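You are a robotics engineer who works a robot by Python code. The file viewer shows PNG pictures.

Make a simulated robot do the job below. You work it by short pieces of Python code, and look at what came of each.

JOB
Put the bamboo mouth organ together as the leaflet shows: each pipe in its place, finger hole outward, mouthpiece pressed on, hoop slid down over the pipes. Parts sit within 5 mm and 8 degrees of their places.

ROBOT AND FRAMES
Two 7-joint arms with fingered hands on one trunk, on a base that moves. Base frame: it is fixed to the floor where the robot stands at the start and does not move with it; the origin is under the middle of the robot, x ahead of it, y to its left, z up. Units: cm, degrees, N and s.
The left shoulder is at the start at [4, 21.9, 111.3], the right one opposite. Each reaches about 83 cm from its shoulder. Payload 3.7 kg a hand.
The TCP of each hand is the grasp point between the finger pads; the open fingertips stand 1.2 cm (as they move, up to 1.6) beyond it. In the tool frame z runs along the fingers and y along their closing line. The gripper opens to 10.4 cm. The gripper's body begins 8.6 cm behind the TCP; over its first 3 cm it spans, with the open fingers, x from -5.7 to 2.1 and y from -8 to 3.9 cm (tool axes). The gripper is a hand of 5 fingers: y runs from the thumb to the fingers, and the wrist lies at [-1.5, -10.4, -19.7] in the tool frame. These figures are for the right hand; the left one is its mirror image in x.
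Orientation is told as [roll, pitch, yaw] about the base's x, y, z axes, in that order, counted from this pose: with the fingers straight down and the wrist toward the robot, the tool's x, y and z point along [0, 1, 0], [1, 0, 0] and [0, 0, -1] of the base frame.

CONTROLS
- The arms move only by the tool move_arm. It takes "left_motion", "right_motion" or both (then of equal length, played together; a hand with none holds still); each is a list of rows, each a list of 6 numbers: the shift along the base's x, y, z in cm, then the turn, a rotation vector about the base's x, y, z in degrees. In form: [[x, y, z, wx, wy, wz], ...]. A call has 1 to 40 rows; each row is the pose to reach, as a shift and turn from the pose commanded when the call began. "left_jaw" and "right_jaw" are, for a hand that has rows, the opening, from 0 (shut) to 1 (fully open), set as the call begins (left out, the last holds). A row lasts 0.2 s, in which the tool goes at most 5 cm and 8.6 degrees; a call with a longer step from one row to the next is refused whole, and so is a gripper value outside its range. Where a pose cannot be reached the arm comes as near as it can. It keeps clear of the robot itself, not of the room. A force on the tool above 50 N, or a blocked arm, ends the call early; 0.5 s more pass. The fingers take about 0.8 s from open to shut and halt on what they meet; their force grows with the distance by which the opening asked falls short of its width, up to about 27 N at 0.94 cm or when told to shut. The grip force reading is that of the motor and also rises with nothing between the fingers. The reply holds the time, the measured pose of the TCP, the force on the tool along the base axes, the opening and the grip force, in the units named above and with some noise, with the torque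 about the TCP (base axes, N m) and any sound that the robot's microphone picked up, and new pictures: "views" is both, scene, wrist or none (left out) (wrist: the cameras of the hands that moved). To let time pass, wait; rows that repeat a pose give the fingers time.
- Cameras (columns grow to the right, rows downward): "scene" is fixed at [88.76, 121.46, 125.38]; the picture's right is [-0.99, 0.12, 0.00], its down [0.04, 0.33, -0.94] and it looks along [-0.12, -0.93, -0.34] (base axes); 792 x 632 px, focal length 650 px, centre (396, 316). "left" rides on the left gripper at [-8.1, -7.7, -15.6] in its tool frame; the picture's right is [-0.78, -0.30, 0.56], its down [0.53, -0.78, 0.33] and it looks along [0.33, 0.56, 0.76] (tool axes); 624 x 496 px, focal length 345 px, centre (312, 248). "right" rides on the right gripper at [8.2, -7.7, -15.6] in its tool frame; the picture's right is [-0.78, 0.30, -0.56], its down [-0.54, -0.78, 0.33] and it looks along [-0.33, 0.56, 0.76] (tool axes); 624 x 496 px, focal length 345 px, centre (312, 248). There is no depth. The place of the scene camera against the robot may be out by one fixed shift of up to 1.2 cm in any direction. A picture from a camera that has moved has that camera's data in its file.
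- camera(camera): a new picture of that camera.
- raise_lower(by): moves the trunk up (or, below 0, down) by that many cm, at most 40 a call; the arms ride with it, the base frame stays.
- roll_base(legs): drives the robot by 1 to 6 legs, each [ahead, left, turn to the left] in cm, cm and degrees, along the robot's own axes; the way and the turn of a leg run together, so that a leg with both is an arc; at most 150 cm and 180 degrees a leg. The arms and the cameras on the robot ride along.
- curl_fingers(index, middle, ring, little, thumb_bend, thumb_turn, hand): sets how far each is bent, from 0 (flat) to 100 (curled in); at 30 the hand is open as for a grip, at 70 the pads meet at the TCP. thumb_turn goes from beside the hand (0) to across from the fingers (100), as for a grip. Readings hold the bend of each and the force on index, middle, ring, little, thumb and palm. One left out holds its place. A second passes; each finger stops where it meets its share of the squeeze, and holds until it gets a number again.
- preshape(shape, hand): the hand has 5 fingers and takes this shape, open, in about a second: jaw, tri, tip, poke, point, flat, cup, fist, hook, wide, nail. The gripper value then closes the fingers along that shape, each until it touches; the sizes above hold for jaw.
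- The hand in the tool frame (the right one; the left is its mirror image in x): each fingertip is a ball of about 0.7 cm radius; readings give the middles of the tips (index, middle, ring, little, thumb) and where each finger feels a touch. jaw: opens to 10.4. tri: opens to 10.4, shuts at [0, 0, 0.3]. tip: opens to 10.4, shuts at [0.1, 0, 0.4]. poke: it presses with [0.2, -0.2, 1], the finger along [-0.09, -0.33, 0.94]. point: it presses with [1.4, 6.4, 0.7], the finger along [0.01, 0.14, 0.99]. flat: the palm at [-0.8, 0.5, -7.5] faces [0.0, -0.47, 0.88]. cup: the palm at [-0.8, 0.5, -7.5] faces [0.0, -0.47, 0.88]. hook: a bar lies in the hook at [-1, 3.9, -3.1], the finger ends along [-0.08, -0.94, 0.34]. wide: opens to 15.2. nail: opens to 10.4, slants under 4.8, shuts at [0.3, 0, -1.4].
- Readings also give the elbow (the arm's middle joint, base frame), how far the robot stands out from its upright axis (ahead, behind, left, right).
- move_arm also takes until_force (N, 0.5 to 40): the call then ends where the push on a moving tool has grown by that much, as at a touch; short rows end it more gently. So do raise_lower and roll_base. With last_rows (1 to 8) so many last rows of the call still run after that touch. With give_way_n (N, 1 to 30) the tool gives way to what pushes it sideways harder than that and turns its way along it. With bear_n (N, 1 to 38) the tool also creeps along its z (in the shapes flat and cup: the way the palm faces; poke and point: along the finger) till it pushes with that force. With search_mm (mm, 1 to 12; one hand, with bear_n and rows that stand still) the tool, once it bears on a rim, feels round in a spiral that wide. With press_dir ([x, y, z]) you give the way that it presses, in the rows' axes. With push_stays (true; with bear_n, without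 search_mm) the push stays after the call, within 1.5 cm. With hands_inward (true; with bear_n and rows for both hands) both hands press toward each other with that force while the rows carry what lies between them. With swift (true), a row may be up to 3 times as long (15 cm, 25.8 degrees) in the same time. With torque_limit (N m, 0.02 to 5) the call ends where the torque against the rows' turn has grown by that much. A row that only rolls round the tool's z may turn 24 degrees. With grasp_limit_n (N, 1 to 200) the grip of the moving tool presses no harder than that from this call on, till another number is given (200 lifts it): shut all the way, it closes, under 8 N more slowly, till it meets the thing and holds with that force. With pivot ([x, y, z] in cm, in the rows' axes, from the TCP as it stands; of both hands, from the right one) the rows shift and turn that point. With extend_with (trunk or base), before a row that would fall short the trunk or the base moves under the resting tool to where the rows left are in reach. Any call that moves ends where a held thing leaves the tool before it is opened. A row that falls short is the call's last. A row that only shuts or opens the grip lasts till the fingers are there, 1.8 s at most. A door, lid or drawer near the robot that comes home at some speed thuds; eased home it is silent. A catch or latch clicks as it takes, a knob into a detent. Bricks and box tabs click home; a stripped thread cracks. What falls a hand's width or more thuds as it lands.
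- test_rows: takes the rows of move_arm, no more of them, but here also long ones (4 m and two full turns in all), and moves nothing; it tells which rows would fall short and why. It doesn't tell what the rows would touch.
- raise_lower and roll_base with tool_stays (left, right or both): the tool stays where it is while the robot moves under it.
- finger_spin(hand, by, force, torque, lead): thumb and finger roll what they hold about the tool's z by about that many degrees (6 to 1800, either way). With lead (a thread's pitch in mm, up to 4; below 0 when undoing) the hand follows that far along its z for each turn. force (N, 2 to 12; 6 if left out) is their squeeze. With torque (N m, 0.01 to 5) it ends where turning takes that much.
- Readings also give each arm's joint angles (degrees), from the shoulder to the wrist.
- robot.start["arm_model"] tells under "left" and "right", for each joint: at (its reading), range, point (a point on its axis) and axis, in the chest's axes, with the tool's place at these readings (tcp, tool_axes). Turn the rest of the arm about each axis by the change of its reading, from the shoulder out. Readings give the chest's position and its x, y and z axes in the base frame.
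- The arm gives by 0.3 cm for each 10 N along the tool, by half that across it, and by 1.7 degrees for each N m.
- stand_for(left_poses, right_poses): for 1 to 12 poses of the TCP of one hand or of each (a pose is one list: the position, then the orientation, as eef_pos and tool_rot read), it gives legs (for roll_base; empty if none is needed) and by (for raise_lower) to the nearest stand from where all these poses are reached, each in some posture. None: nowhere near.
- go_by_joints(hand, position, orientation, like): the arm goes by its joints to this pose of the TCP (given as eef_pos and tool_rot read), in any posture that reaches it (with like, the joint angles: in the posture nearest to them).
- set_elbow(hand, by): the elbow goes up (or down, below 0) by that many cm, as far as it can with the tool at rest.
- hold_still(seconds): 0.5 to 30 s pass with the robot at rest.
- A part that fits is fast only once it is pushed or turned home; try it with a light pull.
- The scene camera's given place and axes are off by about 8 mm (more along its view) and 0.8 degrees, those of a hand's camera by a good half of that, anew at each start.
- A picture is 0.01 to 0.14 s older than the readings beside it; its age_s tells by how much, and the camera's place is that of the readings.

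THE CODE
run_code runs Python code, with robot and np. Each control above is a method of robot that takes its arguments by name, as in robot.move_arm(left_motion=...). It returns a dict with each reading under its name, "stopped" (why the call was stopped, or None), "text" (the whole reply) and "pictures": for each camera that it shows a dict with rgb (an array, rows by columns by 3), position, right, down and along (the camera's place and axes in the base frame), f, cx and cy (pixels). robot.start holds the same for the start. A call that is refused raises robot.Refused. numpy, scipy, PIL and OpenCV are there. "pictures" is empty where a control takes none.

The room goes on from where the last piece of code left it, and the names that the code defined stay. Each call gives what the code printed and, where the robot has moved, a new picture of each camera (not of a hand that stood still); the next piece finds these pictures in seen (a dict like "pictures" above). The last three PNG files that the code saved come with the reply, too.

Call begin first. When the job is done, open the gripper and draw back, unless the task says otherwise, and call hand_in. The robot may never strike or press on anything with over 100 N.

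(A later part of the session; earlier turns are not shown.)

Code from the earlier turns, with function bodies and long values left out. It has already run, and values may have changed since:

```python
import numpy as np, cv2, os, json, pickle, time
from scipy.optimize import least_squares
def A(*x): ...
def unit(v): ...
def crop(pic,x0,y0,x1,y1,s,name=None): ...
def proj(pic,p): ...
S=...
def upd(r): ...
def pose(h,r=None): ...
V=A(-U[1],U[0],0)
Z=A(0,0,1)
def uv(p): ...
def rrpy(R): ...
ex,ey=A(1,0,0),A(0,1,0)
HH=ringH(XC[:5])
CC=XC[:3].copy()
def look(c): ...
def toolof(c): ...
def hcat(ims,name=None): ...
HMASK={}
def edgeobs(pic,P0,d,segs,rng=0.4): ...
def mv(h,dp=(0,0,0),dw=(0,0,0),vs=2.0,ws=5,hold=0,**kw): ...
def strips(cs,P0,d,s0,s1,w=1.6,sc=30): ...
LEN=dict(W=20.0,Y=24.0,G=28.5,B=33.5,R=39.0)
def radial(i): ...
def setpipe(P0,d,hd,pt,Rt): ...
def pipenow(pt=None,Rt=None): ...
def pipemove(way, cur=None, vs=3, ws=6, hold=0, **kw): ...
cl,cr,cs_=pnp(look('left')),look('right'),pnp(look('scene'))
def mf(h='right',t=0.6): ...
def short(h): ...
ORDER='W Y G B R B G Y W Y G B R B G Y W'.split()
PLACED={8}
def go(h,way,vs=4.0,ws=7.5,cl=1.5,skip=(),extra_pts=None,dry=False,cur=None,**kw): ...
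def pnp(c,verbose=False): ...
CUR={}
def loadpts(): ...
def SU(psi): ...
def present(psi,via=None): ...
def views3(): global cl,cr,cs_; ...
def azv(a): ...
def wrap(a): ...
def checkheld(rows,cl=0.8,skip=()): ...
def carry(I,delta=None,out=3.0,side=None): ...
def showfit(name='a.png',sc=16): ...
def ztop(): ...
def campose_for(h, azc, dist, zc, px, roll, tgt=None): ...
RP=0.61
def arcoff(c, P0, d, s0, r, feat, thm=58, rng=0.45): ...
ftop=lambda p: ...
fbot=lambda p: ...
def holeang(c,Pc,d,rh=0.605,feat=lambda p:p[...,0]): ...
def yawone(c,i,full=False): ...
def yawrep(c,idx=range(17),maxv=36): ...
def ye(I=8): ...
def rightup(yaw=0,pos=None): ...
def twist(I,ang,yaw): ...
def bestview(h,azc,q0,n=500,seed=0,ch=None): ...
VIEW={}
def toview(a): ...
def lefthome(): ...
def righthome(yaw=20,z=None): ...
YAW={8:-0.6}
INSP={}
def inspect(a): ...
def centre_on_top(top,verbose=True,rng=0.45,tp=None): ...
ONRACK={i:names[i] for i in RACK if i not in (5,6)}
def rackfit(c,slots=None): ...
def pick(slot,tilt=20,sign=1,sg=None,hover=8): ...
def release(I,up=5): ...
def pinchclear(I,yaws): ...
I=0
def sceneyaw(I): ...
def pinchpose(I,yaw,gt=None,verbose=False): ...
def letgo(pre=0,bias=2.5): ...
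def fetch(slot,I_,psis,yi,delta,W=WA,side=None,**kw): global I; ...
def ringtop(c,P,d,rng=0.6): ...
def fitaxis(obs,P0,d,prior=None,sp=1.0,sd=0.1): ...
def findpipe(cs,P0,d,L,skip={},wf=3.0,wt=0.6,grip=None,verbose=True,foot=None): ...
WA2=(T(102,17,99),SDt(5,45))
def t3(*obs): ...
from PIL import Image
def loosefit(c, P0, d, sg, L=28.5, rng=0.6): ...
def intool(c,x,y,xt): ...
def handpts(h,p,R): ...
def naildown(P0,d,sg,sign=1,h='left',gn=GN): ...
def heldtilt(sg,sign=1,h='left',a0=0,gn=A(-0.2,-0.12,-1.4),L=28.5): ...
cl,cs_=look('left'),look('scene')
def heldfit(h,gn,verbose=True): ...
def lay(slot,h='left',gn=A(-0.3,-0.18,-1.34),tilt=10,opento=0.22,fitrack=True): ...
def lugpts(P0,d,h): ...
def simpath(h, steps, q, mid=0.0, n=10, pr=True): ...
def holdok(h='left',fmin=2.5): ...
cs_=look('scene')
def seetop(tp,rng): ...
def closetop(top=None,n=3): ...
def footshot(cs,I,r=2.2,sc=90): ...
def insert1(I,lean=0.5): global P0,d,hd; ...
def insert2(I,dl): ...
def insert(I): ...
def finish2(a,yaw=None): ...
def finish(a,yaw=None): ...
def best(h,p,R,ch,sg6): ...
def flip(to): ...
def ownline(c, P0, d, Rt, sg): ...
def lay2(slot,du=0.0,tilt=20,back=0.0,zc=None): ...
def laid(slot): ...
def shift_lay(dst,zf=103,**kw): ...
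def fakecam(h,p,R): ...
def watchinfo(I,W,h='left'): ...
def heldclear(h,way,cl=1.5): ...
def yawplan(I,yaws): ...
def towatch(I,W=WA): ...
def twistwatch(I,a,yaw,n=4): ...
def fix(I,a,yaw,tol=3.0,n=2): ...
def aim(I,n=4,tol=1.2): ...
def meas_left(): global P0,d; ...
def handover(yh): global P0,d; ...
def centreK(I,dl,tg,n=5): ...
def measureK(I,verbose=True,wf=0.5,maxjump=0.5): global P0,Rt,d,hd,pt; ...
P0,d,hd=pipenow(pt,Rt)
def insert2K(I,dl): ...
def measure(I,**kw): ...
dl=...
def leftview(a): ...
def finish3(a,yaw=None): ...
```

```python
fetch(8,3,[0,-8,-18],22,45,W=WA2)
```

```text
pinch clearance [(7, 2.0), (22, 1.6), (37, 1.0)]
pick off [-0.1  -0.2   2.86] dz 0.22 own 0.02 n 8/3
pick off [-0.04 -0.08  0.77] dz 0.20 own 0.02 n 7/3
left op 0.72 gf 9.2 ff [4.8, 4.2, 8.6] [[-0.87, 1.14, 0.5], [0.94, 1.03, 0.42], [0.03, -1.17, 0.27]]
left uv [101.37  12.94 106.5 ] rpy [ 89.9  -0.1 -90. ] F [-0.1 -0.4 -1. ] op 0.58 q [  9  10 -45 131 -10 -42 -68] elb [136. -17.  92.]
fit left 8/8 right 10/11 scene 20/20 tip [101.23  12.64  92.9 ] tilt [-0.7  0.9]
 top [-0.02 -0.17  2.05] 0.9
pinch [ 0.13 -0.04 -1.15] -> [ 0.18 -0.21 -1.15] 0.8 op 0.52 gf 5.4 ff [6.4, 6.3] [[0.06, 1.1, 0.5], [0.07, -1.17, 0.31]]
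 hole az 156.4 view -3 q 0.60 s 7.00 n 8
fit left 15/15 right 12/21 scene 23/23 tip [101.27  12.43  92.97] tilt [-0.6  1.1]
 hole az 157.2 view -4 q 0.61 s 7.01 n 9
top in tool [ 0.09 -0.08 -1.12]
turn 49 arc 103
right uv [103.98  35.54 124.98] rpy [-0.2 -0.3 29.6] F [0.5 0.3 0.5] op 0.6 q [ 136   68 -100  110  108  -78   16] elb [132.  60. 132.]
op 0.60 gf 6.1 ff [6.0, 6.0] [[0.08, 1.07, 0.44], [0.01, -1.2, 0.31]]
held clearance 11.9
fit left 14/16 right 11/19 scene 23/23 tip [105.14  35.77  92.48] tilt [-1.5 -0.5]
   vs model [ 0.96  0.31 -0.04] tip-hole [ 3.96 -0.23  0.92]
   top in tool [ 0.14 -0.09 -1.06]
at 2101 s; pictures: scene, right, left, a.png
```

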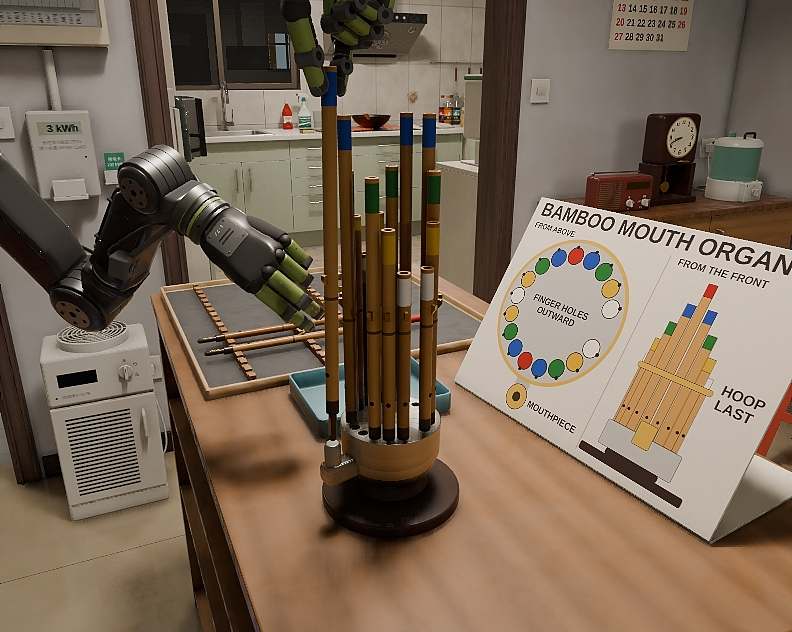

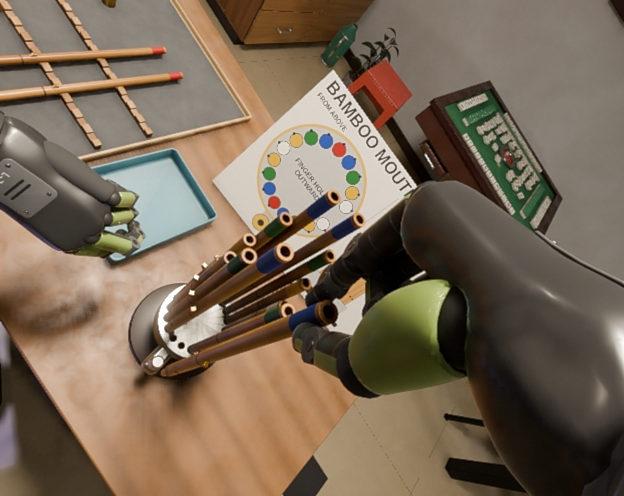

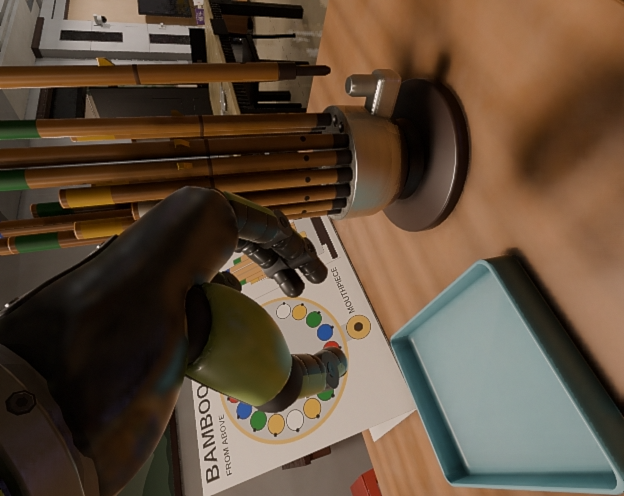

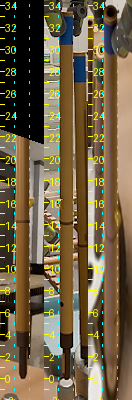

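```python
try: dl=insert1(I)
finally: hcat(footshot([cl,cs_,cr],I,r=2.0,sc=120),'b.png'); print(short('right'))
```

```text
fit left 7/16 right 7/13 scene 17/17 tip [101.44  34.5   92.14] tilt [ 0.3 -0.8]
   vs model [-0.11  0.03  0.05] tip-hole [0.06 0.1  0.66]
fit left 11/17 right 5/14 scene 8/12 tip [101.43  34.49  92.07] tilt [ 0.3 -0.4]
   vs model [ 0.06  0.06 -0.38] tip-hole [0.04 0.09 0.17]
op 0.59 gf 6.2 ff [6.2, 6.2] [[0.13, 0.94, 0.46], [-0.01, -1.21, 0.29]]
Traceback (most recent call last):
  File "code202", line 2, in <module>
    try: dl=insert1(I)
            ~~~~~~~^^^
  File "code150", line 12, in insert1
    measure(I,wf=0.4); e=(P0-tg)*A(1,1,0); et=(P0+L*d-tg-L*dl)*A(1,1,0)
    ~~~~~~~^^^^^^^^^^
  File "code197", line 5, in measure
    if 'topt' in CUR and abs(tt[2]-CUR['topt'][2])>0.3: raise RuntimeError('length jumped %s vs %s'%(tt,CUR['topt']))
                                                        ^^^^^^^^^^^^^^^^^^^^^^^^^^^^^^^^^^^^^^^^^^^^^^^^^^^^^^^^^^^^^
RuntimeError: length jumped [ 0.12 -0.08 -0.73] vs [ 0.14 -0.09 -1.06]
at 2106 s; pictures: scene, right, b.png
```

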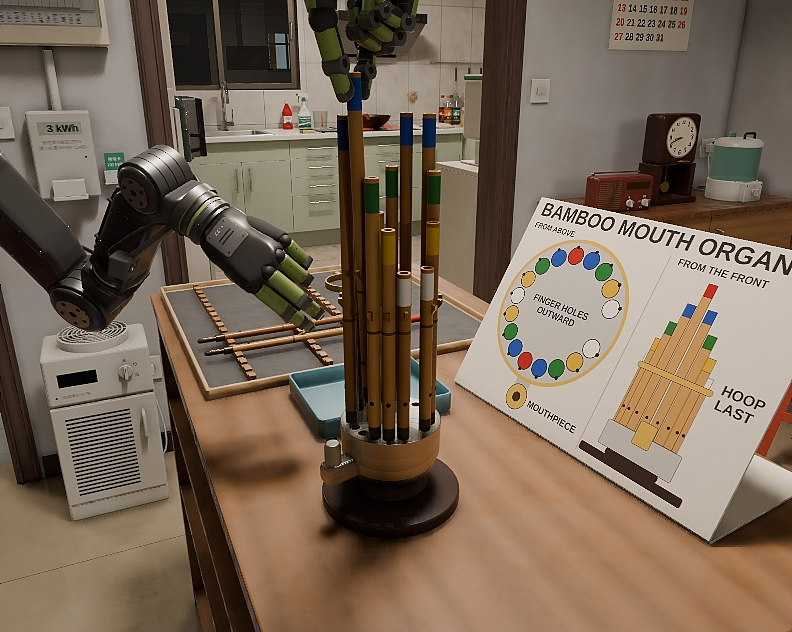

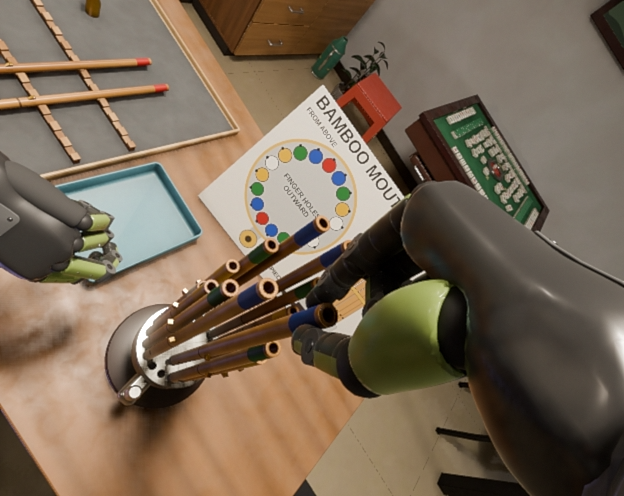

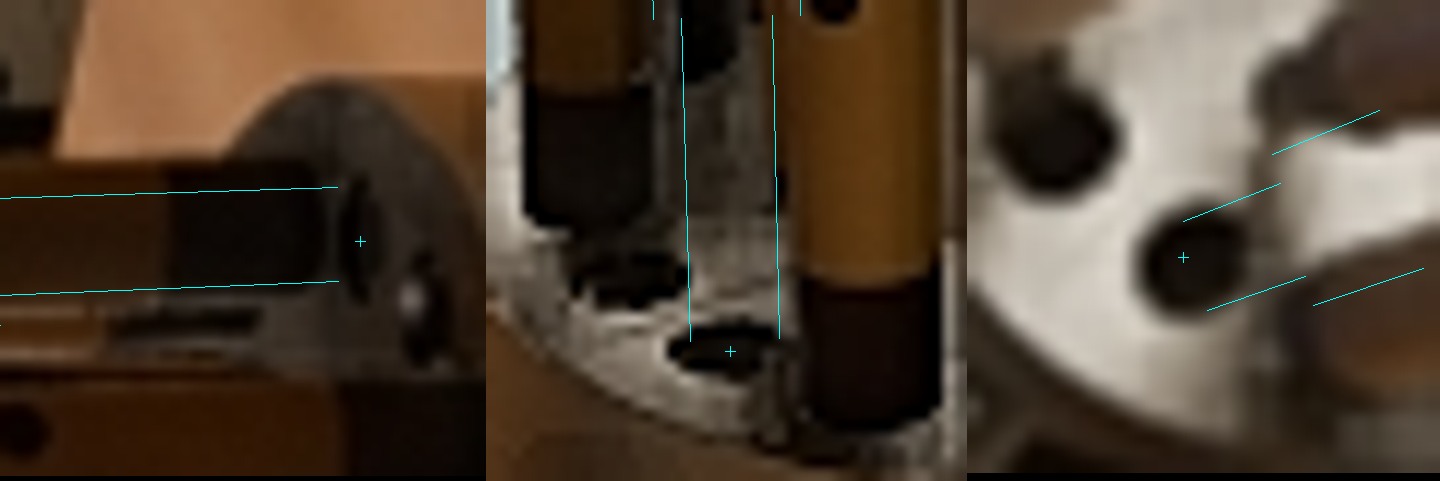

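```python
def widefind(cs,top,L,centre,R=2.6,step=0.1,show=4):
    # score every foot position by edge evidence along the whole pipe in all cameras
    G={}
    for c in cs:
        im=np.sqrt(c['rgb'].astype(np.float32)+5); f=np.dstack([im.mean(2),2*(im[...,0]-im[...,2])]); G[c['cam']]=cv2.GaussianBlur(f,(0,0),0.7)
    xs=np.arange(-R,R+1e-6,step); X,Y=np.meshgrid(xs,xs,indexing='ij'); F=centre+X[...,None]*radial(I)+Y[...,None]*np.cross(Z,radial(I))
    D=top-F; D/=np.linalg.norm(D,axis=-1,keepdims=True); F=top-L*D; tot=np.zeros(X.shape); parts={}
    for c in cs:
        sc=np.zeros(X.shape); o=c['position']
        for s,r in [(1.0,.37),(1.8,.37),(2.6,.37),(3.6,.58)]+[(s,RP) for s in np.arange(5,L-4,1.3)]:
            Pm=F+s*D; n=np.cross(D,o-Pm); n/=np.linalg.norm(n,axis=-1,keepdims=True); px=np.linalg.norm(Pm-o,axis=-1,keepdims=True)/c['f']; v=[]
            for t in (-r-1.2*px,-r+1.2*px,r-1.2*px,r+1.2*px):
                q=proj(c,Pm+n*t).astype(np.float32); v.append(cv2.remap(G[c['cam']],q[...,0]-0.5,q[...,1]-0.5,cv2.INTER_LINEAR,borderValue=0))
            e=np.sqrt(np.minimum(np.linalg.norm(v[0]-v[1],axis=-1),3)*np.minimum(np.linalg.norm(v[2]-v[3],axis=-1),3))
            q=proj(c,Pm); ok=(q[...,0]>4)&(q[...,0]<c['rgb'].shape[1]-4)&(q[...,1]>4)&(q[...,1]<c['rgb'].shape[0]-4); m=HMASK.get(c['cam'])
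            if m is not None: ok&=~m[np.clip(q[...,1].astype(int),0,m.shape[0]-1),np.clip(q[...,0].astype(int),0,m.shape[1]-1)].astype(bool)
            rr=Pm-o
            for i in PLACED:   # ignore where a placed pipe is seen along the same ray, before or behind
                t=((HH[i]-o)[:2]*rr[...,:2]).sum(-1)/(rr[...,:2]**2).sum(-1); Xp=o+t[...,None]*rr; dist=np.linalg.norm((Xp-HH[i])[...,:2],axis=-1); inz=(Xp[...,2]<CC[2]+LEN[ORDER[i]]-2.5)&(Xp[...,2]>CC[2]-0.5)
                ok&=~(inz&(((t<1)&(dist<r+0.55))|((t>=1)&(dist<0.2))))
            sc+=np.where(ok,e,0.25)
        parts[c['cam']]=sc; tot+=sc
    mx=cv2.dilate(tot.astype(np.float32),np.ones((7,7)))<=tot.astype(np.float32); idx=sorted(zip(*np.nonzero(mx)),key=lambda k:-tot[k])[:show]
    for k in idx: print('  cand',np.round([(F[k]-HH[I])@radial(I),(F[k]-HH[I])@np.cross(Z,radial(I))],2),'score %.1f'%tot[k],{a:round(float(b[k]),1) for a,b in parts.items()})
    return F[idx[0]],D[idx[0]]
L=CUR['L']; cs=views3(); pt,Rt=toolof(cr); top=pt+Rt@CUR['topt']
P0,d=widefind(cs,top,L,HH[I]+Z*0.55)
hcat(footshot([cl,cs_,cr],I,r=3.0,sc=80),'b.png'); hcat(strips([cl,cs_,cr],P0,d,-2,L+1,2.0,20),'a.png')
```

```text
cand [-0.7 -0.6] score 118.9 {'left': 14.0, 'right': 51.4, 'scene': 53.4}
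  cand [0.5 0.5] score 115.5 {'left': 15.6, 'right': 45.1, 'scene': 54.8}
  cand [2.29 2.39] score 89.2 {'left': 10.7, 'right': 24.6, 'scene': 53.9}
  cand [-1.8 -1.7] score 85.8 {'left': 5.8, 'right': 22.8, 'scene': 57.3}
at 2106 s; pictures: b.png, a.png
```

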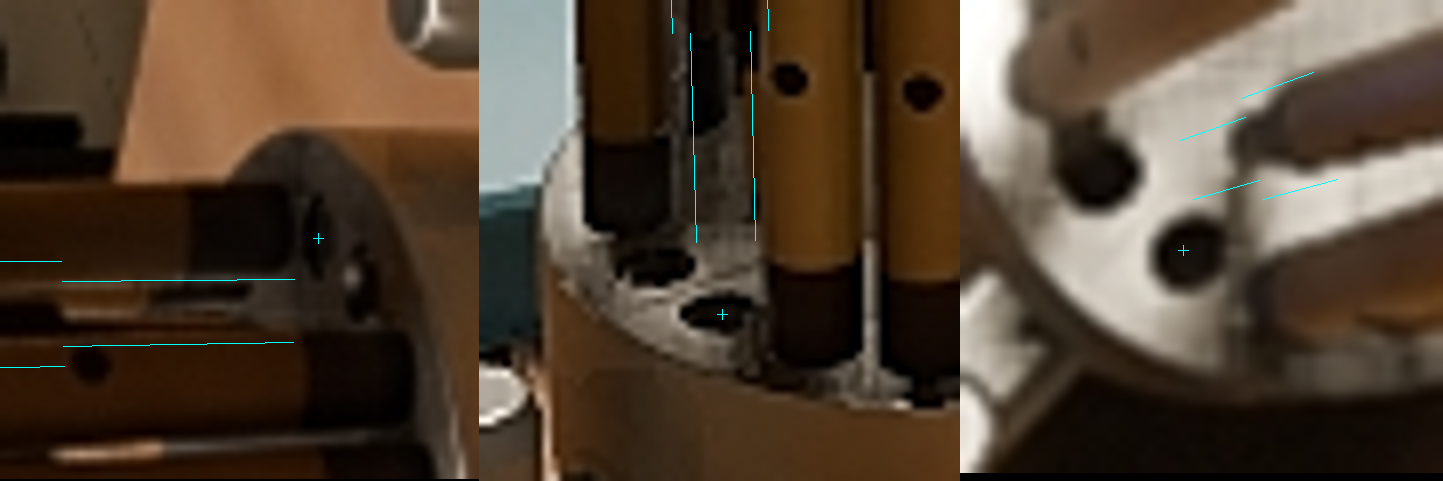

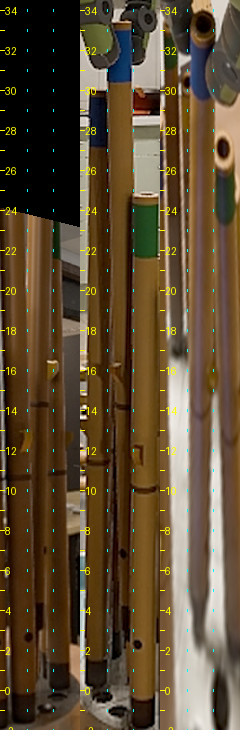

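```python
def setfoot(rad_,tan_):
    global P0,d
    top=pt+Rt@CUR['topt']; F_=HH[I]+radial(I)*rad_+np.cross(Z,radial(I))*tan_; F_[2]=top[2]-CUR['L']; d=unit(top-F_); P0=top-CUR['L']*d; setpipe(P0,d,hd,pt,Rt)
    print('tip z above plate %.2f'%(P0[2]-CC[2]))
setfoot(-1.58,0.0)
hcat(footshot([cl,cs_,cr],I,r=3.0,sc=80),'b.png'); hcat(strips([cl,cs_,cr],P0,d,-2,L+1,2.0,20),'a.png')
```

```text
tip z above plate 0.54
at 2106 s; pictures: b.png, a.png
```

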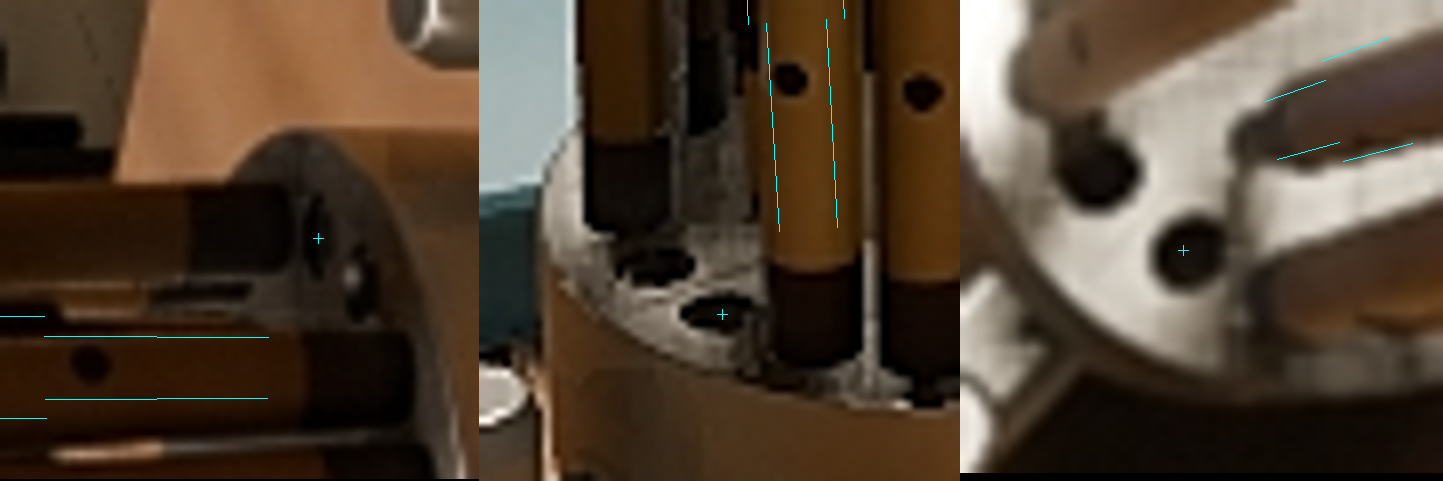

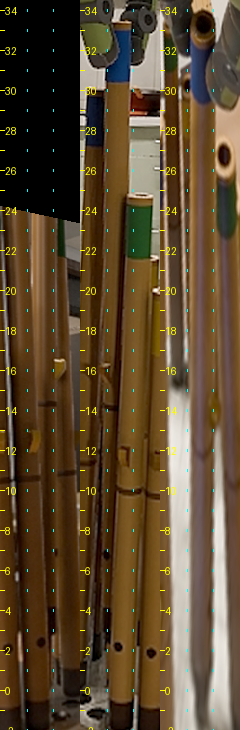

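```python
setfoot(-1.48,-0.03); aw=unit(HH[3]-HH[2]); dl=unit(Z+0.008*aw)
pipemove([(HH[I]-radial(I)*0.7+aw*0.25+Z*0.6,unit(d+dl),radial(I)),(HH[I]+aw*0.08+Z*0.55,dl,radial(I))],cur=(pt,Rt),vs=0.25,ws=0.5,hold=1)
def justlook():
    global pt,Rt,P0,d,hd
    mf('right',0.8); views3(); pt,Rt=toolof(cr); P0,d,hd=pipenow(pt,Rt); print('model tip-hole',np.round([(P0-HH[I])@radial(I),(P0-HH[I])@np.cross(Z,radial(I)),P0[2]-CC[2]],2),short('right'))
    hcat(footshot([cl,cs_,cr],I,r=2.0,sc=120),'b.png')
justlook()
```

```text
tip z above plate 0.54
model tip-hole [-0.04 -0.02  0.54] op 0.59 gf 6.2 ff [6.3, 6.2] [[0.13, 0.94, 0.46], [0.02, -1.38, 0.27]]
at 2109 s; pictures: scene, b.png
```

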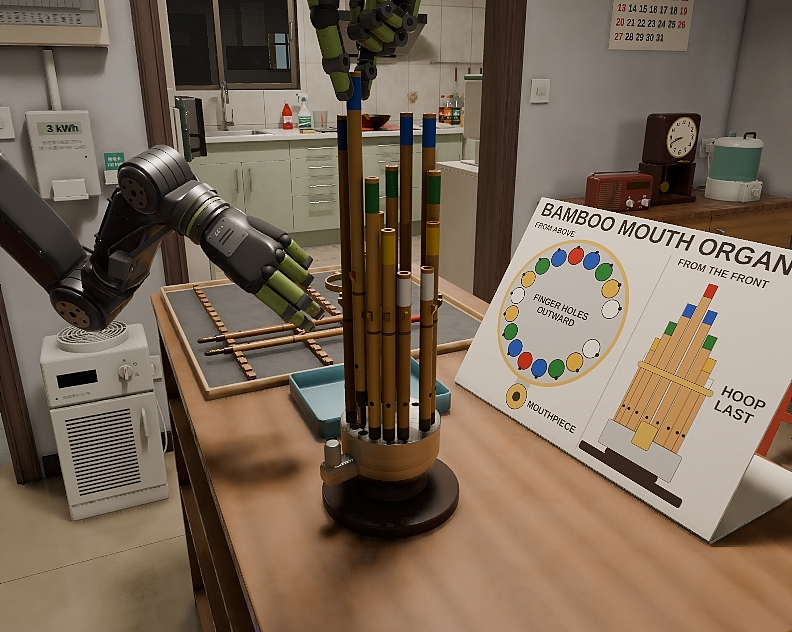

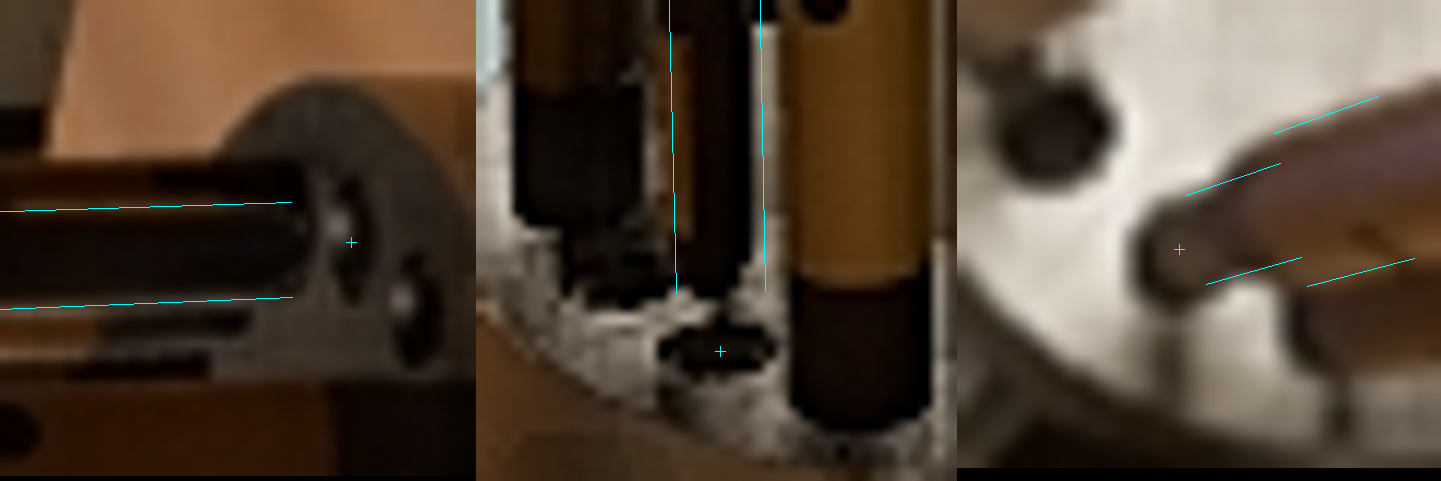

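```python
setfoot(0.03,-0.06)
try: insert2(I,dl)
finally: hcat([crop(look('scene'),335,380,415,450,7),crop(look('left'),290,90,390,170,6)],'b.png')
```

```text
tip z above plate 0.54
STOPPED stopped in row 4 (right hand): the force on the tool changed by as much as was asked; the commanded pose now lies on the row's line, as far along as the tool got
Traceback (most recent call last):
  File "code206", line 3, in <module>
    try: insert2(I,dl)
         ~~~~~~~^^^^^^
  File "code150", line 21, in insert2
    if r['stopped']: raise RuntimeError('blocked '+str(mf()))
                     ^^^^^^^^^^^^^^^^^^^^^^^^^^^^^^^^^^^^^^^^
RuntimeError: blocked [0.21 0.18 1.  ]
at 2111 s; pictures: scene, right, b.png
```

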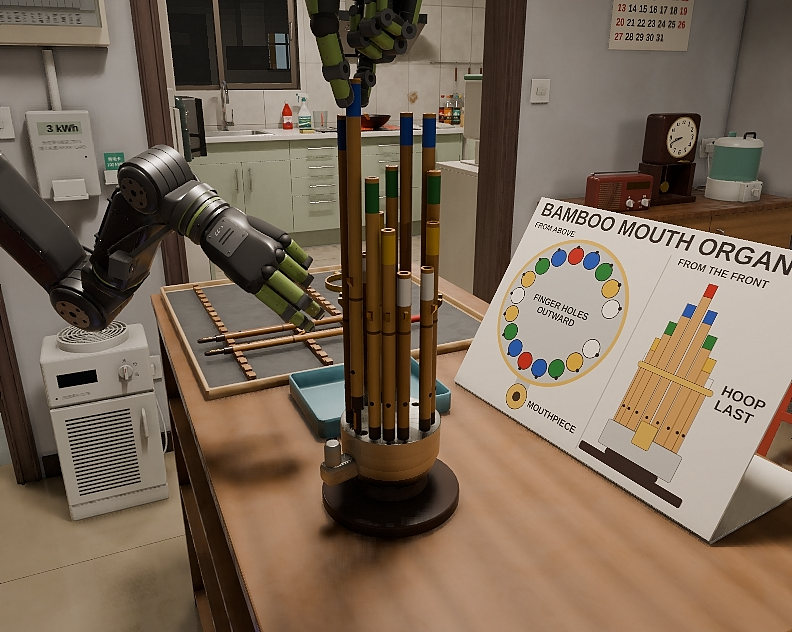

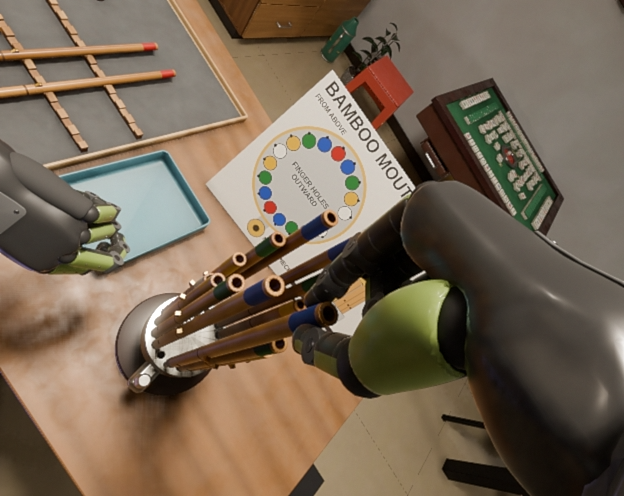

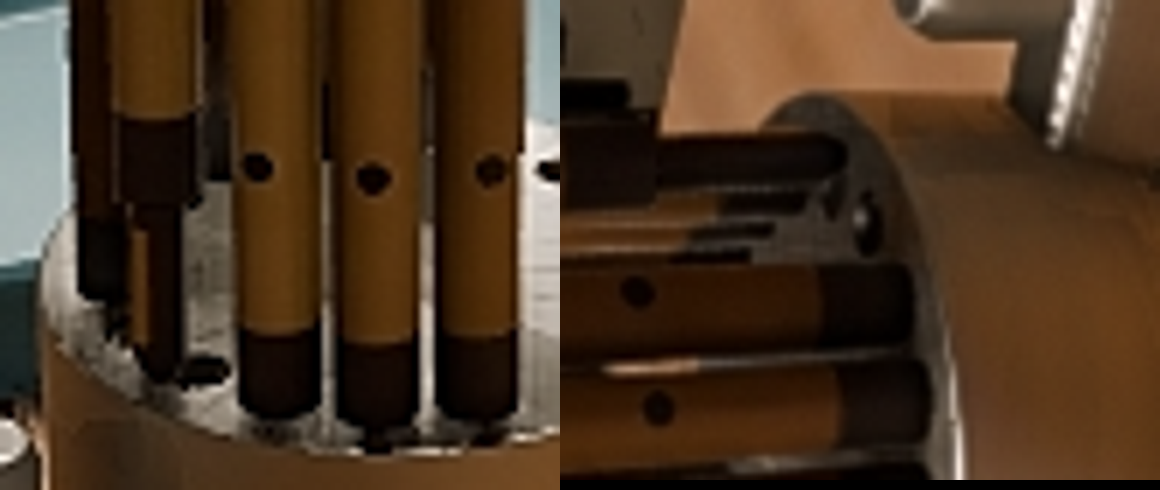

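```python
mv('right',Z*0.35,vs=0.2,hold=1); mf('right',0.8); views3(); pt,Rt=toolof(cr); setfoot(0.6,0.0)
def pegfit(rng=0.45):
    # fit only the foot (peg, collar and lowest bamboo) with the top fixed in the pinch
    global P0,d
    L=CUR['L']; top=pt+Rt@CUR['topt']
    for r_ in (rng,0.2):
        ob=[o for c in (cl,cs_,cr) for o in edgeobs(c,P0,d,[(0.8,1.8,0.37),(1.8,2.8,0.37),(3.2,4.1,0.59),(4.6,5.6,RP),(5.6,6.5,RP),(7.5,8.6,RP),(8.6,9.8,RP)],r_) if o['q']>0.7]
        so=least_squares(lambda z:np.r_[[((z[0]*ex+z[1]*ey)@o['n']*(1-o['s']/L)-o['c'])/0.04 for o in ob],z/0.5],[0,0],loss='soft_l1')
        P0=P0+so.x[0]*ex+so.x[1]*ey; d=unit(top-P0); P0=top-L*d
    setpipe(P0,d,hd,pt,Rt)
    print('peg',np.round([(P0-HH[I])@radial(I),(P0-HH[I])@np.cross(Z,radial(I)),P0[2]-CC[2]],2),' '.join('%s%d/%d'%(k[0],sum(abs(r)<1.5 for o,r in zip(ob,so.fun) if o['cam']==k),sum(o['cam']==k for o in ob)) for k in ('left','scene','right')))
pegfit(); hcat(footshot([cl,cs_,cr],I,r=2.0,sc=120),'b.png'); print(short('right'))
```

```text
tip z above plate 0.29
peg [0.61 0.47 0.3 ] l1/2 s6/7 r3/5
op 0.43 gf 6.2 ff [6.5, 6.6] [[0.17, 1.01, 0.43], [0.15, -1.28, 0.36]]
at 2112 s; pictures: scene, right, b.png
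```

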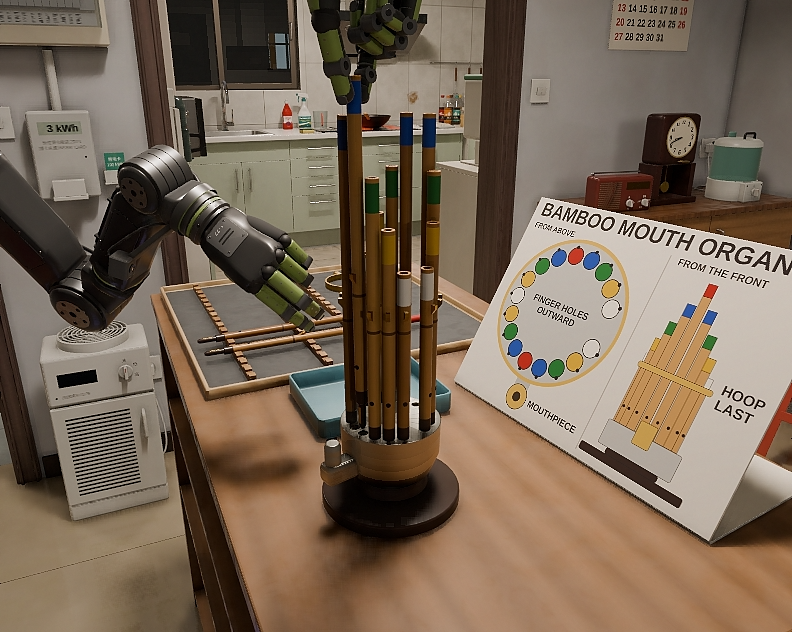

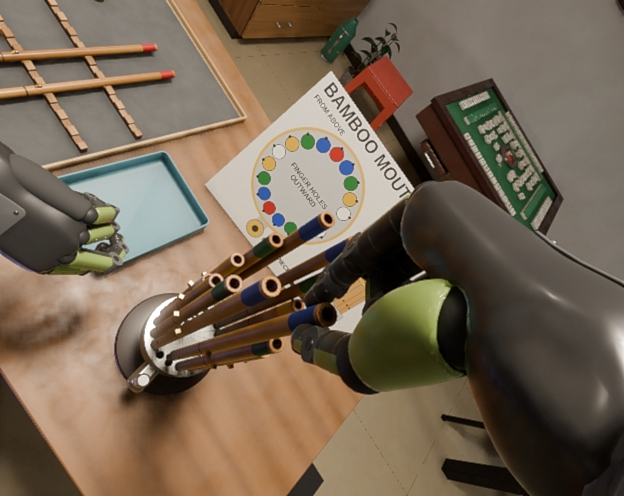

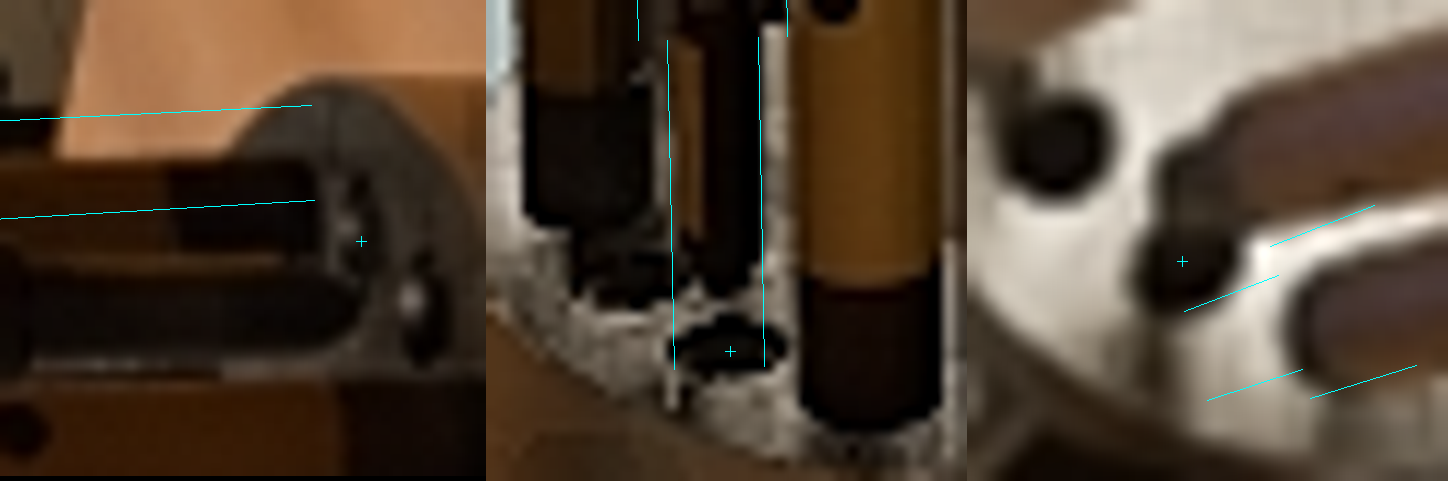

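```python
ims=[]
for k in range(10):
    mf('right',0.5); c=look('right'); q=proj(c,HH[I]); ims.append(crop(c,int(q[0])-15,int(q[1])-20,int(q[0])+25,int(q[1])+15,7)); r=S['last']
    print(r['t'],r['right_opening'],r['right_grasp_force'],r['right_finger forces'][0],r['right_bend'],r['right_touch'][0],r['right_touch'][4],rrpy(pose('right')[1]).round(1))
W_=Image.new('RGB',(280*5,245*2))
for k,im in enumerate(ims): W_.paste(im,(280*(k%5),245*(k//5)))
W_.save('a.png')
```

```text
2112.7 0.43 5.9 6.6 [67.0, 100.0, 100.0, 100.0, 68.0, 100.0] [0.26, 0.44, 0.52] [0.01, -0.7, 0.48] [-0.8  0.3 29.3]
2113.2 0.44 6.0 6.5 [67.0, 100.0, 100.0, 100.0, 68.0, 100.0] [0.12, 0.51, 0.59] [0.12, -0.69, 0.45] [-0.8  0.3 29.3]
2113.7 0.46 6.0 6.6 [67.0, 100.0, 100.0, 100.0, 68.0, 100.0] [0.2, 0.47, 0.48] [0.12, -0.69, 0.34] [-0.8  0.3 29.3]
2114.2 0.46 5.7 6.6 [67.0, 100.0, 100.0, 100.0, 68.0, 100.0] [0.24, 0.49, 0.51] [0.08, -0.66, 0.39] [-0.8  0.3 29.3]
2114.8 0.45 6.1 6.4 [66.0, 100.0, 100.0, 100.0, 68.0, 100.0] [0.07, 0.57, 0.53] [0.02, -0.69, 0.27] [-0.8  0.3 29.3]
2115.3 0.45 5.6 6.4 [66.0, 100.0, 100.0, 100.0, 68.0, 100.0] [0.06, 0.51, 0.47] [-0.07, -0.81, 0.26] [-0.8  0.3 29.3]
2115.8 0.45 6.0 6.3 [66.0, 100.0, 100.0, 100.0, 68.0, 100.0] [0.11, 0.55, 0.54] [0.07, -0.69, 0.25] [-0.8  0.3 29.3]
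2116.3 0.45 5.8 6.4 [66.0, 100.0, 100.0, 100.0, 68.0, 100.0] [0.16, 0.47, 0.46] [-0.02, -0.66, 0.33] [-0.8  0.3 29.3]
2116.8 0.45 6.0 6.4 [66.0, 100.0, 100.0, 100.0, 68.0, 100.0] [0.14, 0.42, 0.51] [0.0, -0.71, 0.31] [-0.8  0.3 29.3]
2117.3 0.42 5.8 6.5 [66.0, 100.0, 100.0, 100.0, 68.0, 100.0] [0.05, 0.55, 0.42] [-0.02, -0.72, 0.31] [-0.8  0.3 29.3]
at 2117 s; pictures: scene, a.png
```

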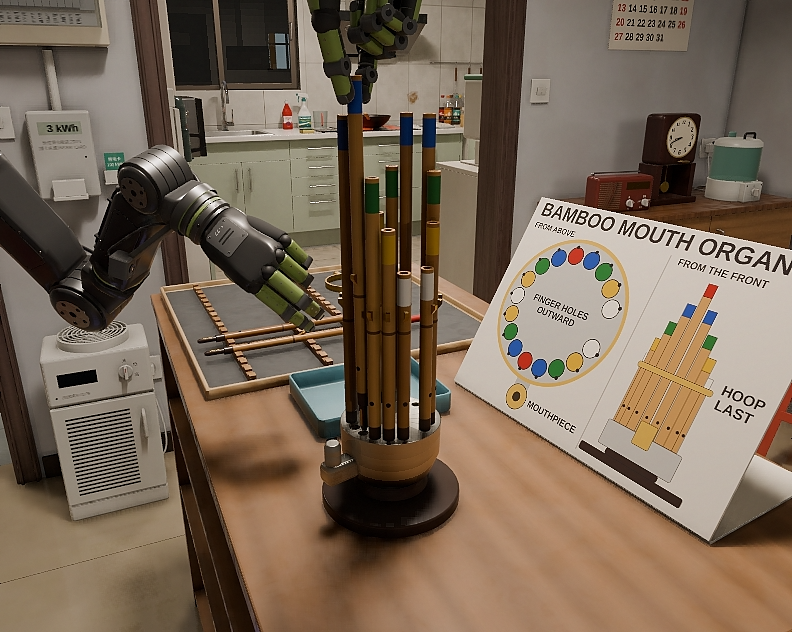

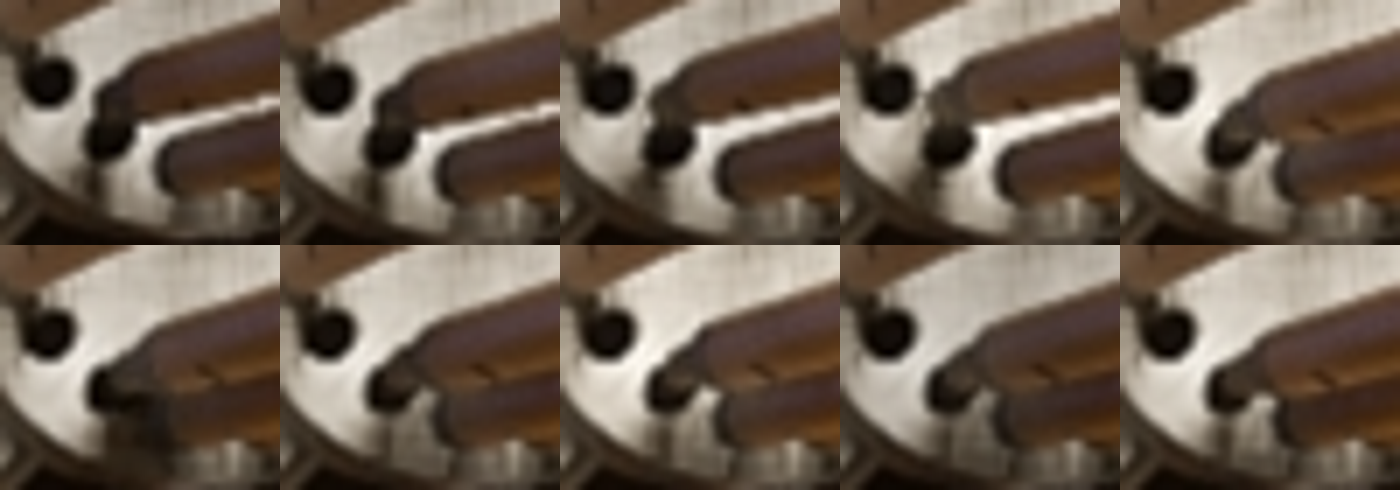

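```python
views3(); pt,Rt=toolof(cr); setfoot(-0.35,0.19); pegfit(0.3); hcat(footshot([cl,cs_,cr],I,r=2.0,sc=120),'b.png')
```

```text
tip z above plate 0.29
peg [-0.3   0.16  0.29] l4/7 s0/0 r6/6
at 2117 s; pictures: b.png
```

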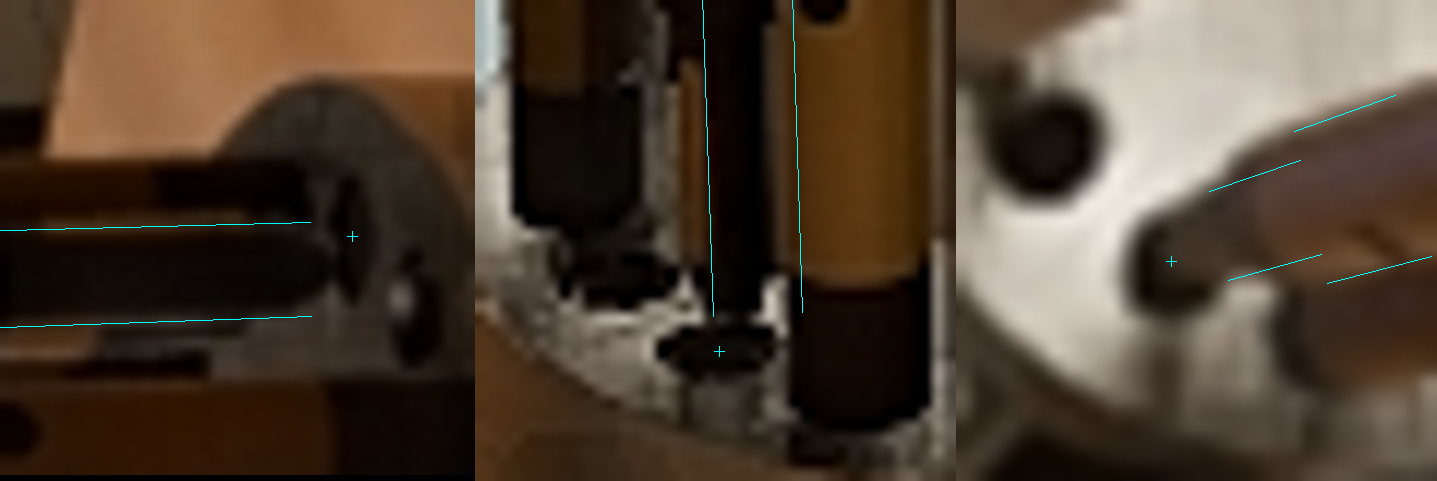

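```python
def dip(depth=0.9,F=2.0):
    e=(HH[I]-P0)*A(1,1,0); z0=P0[2]-CC[2]; rows=[np.r_[e*0.6,0,0,0],np.r_[e,0,0,0],np.r_[e-Z*max(z0-0.1,0),0,0,0]]
    rows+=[np.r_[e-Z*(z0+z),0,0,0] for z in np.arange(0.1,depth+0.01,0.2)]; rows.append(rows[-1])
    r=upd(robot.move_arm(right_motion=[[float(x) for x in q] for q in rows],until_force=F)); print('dip',r['stopped']); justlook(); return not r['stopped']
setfoot(-0.22,-0.05); ok=dip()
```

```text
tip z above plate 0.29
dip None
model tip-hole [ 0.   -0.08 -1.  ] op 0.42 gf 5.9 ff [6.5, 6.5] [[0.07, 0.95, 0.54], [-0.04, -1.33, 0.36]]
at 2120 s; pictures: scene, right, b.png
```

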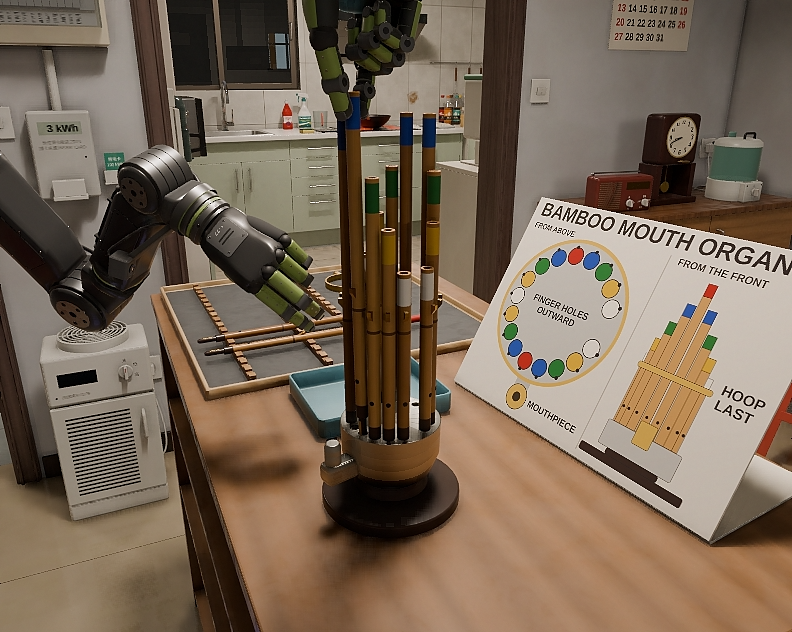

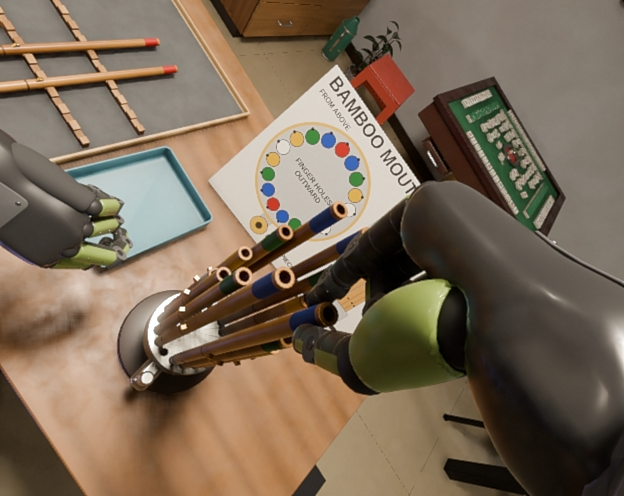

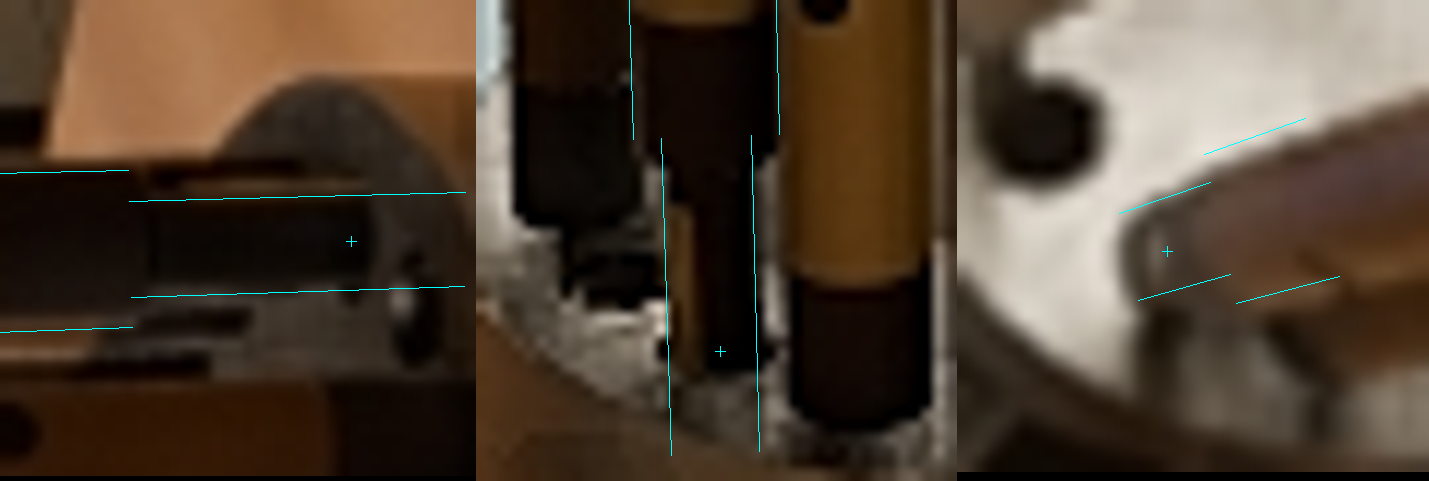

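```python
def seat():
    top=pt+Rt@CUR['topt']; e=(HH[I]-top)*A(1,1,0); dz=CC[2]-3.03+CUR['L']-top[2]
    r=mv('right',e*0.7+Z*(dz+0.4),vs=0.25,until_force=2.5,hold=1)
    if r['stopped']: raise RuntimeError('blocked while seating')
    p2,R2=toolof(pnp(look('right'))); top=p2+R2@CUR['topt']; mv('right',(HH[I]-top)*A(1,1,0)+Z*(CC[2]-3.03+CUR['L']-top[2]),vs=0.15,hold=1); print('seat',mf())
seat()
yi=rrpy(pose('right')[1])[2]; release(I); lefthome(); inspect(-140)
```

```text
seat [-0.35  0.07  0.13]
  yaw right pipe 1: -1.4 (view -31 q 0.65 s 6.86) [0.08 0.1  0.07]
  yaw right pipe 2: -0.8 (view -4 q 0.73 s 6.87) [0.07 0.07 0.07]
  yaw right pipe 3: +4.0 (view 22 q 0.66 s 6.87) [0.08 0.07 0.08]
at 2134 s; pictures: scene, right, left
```

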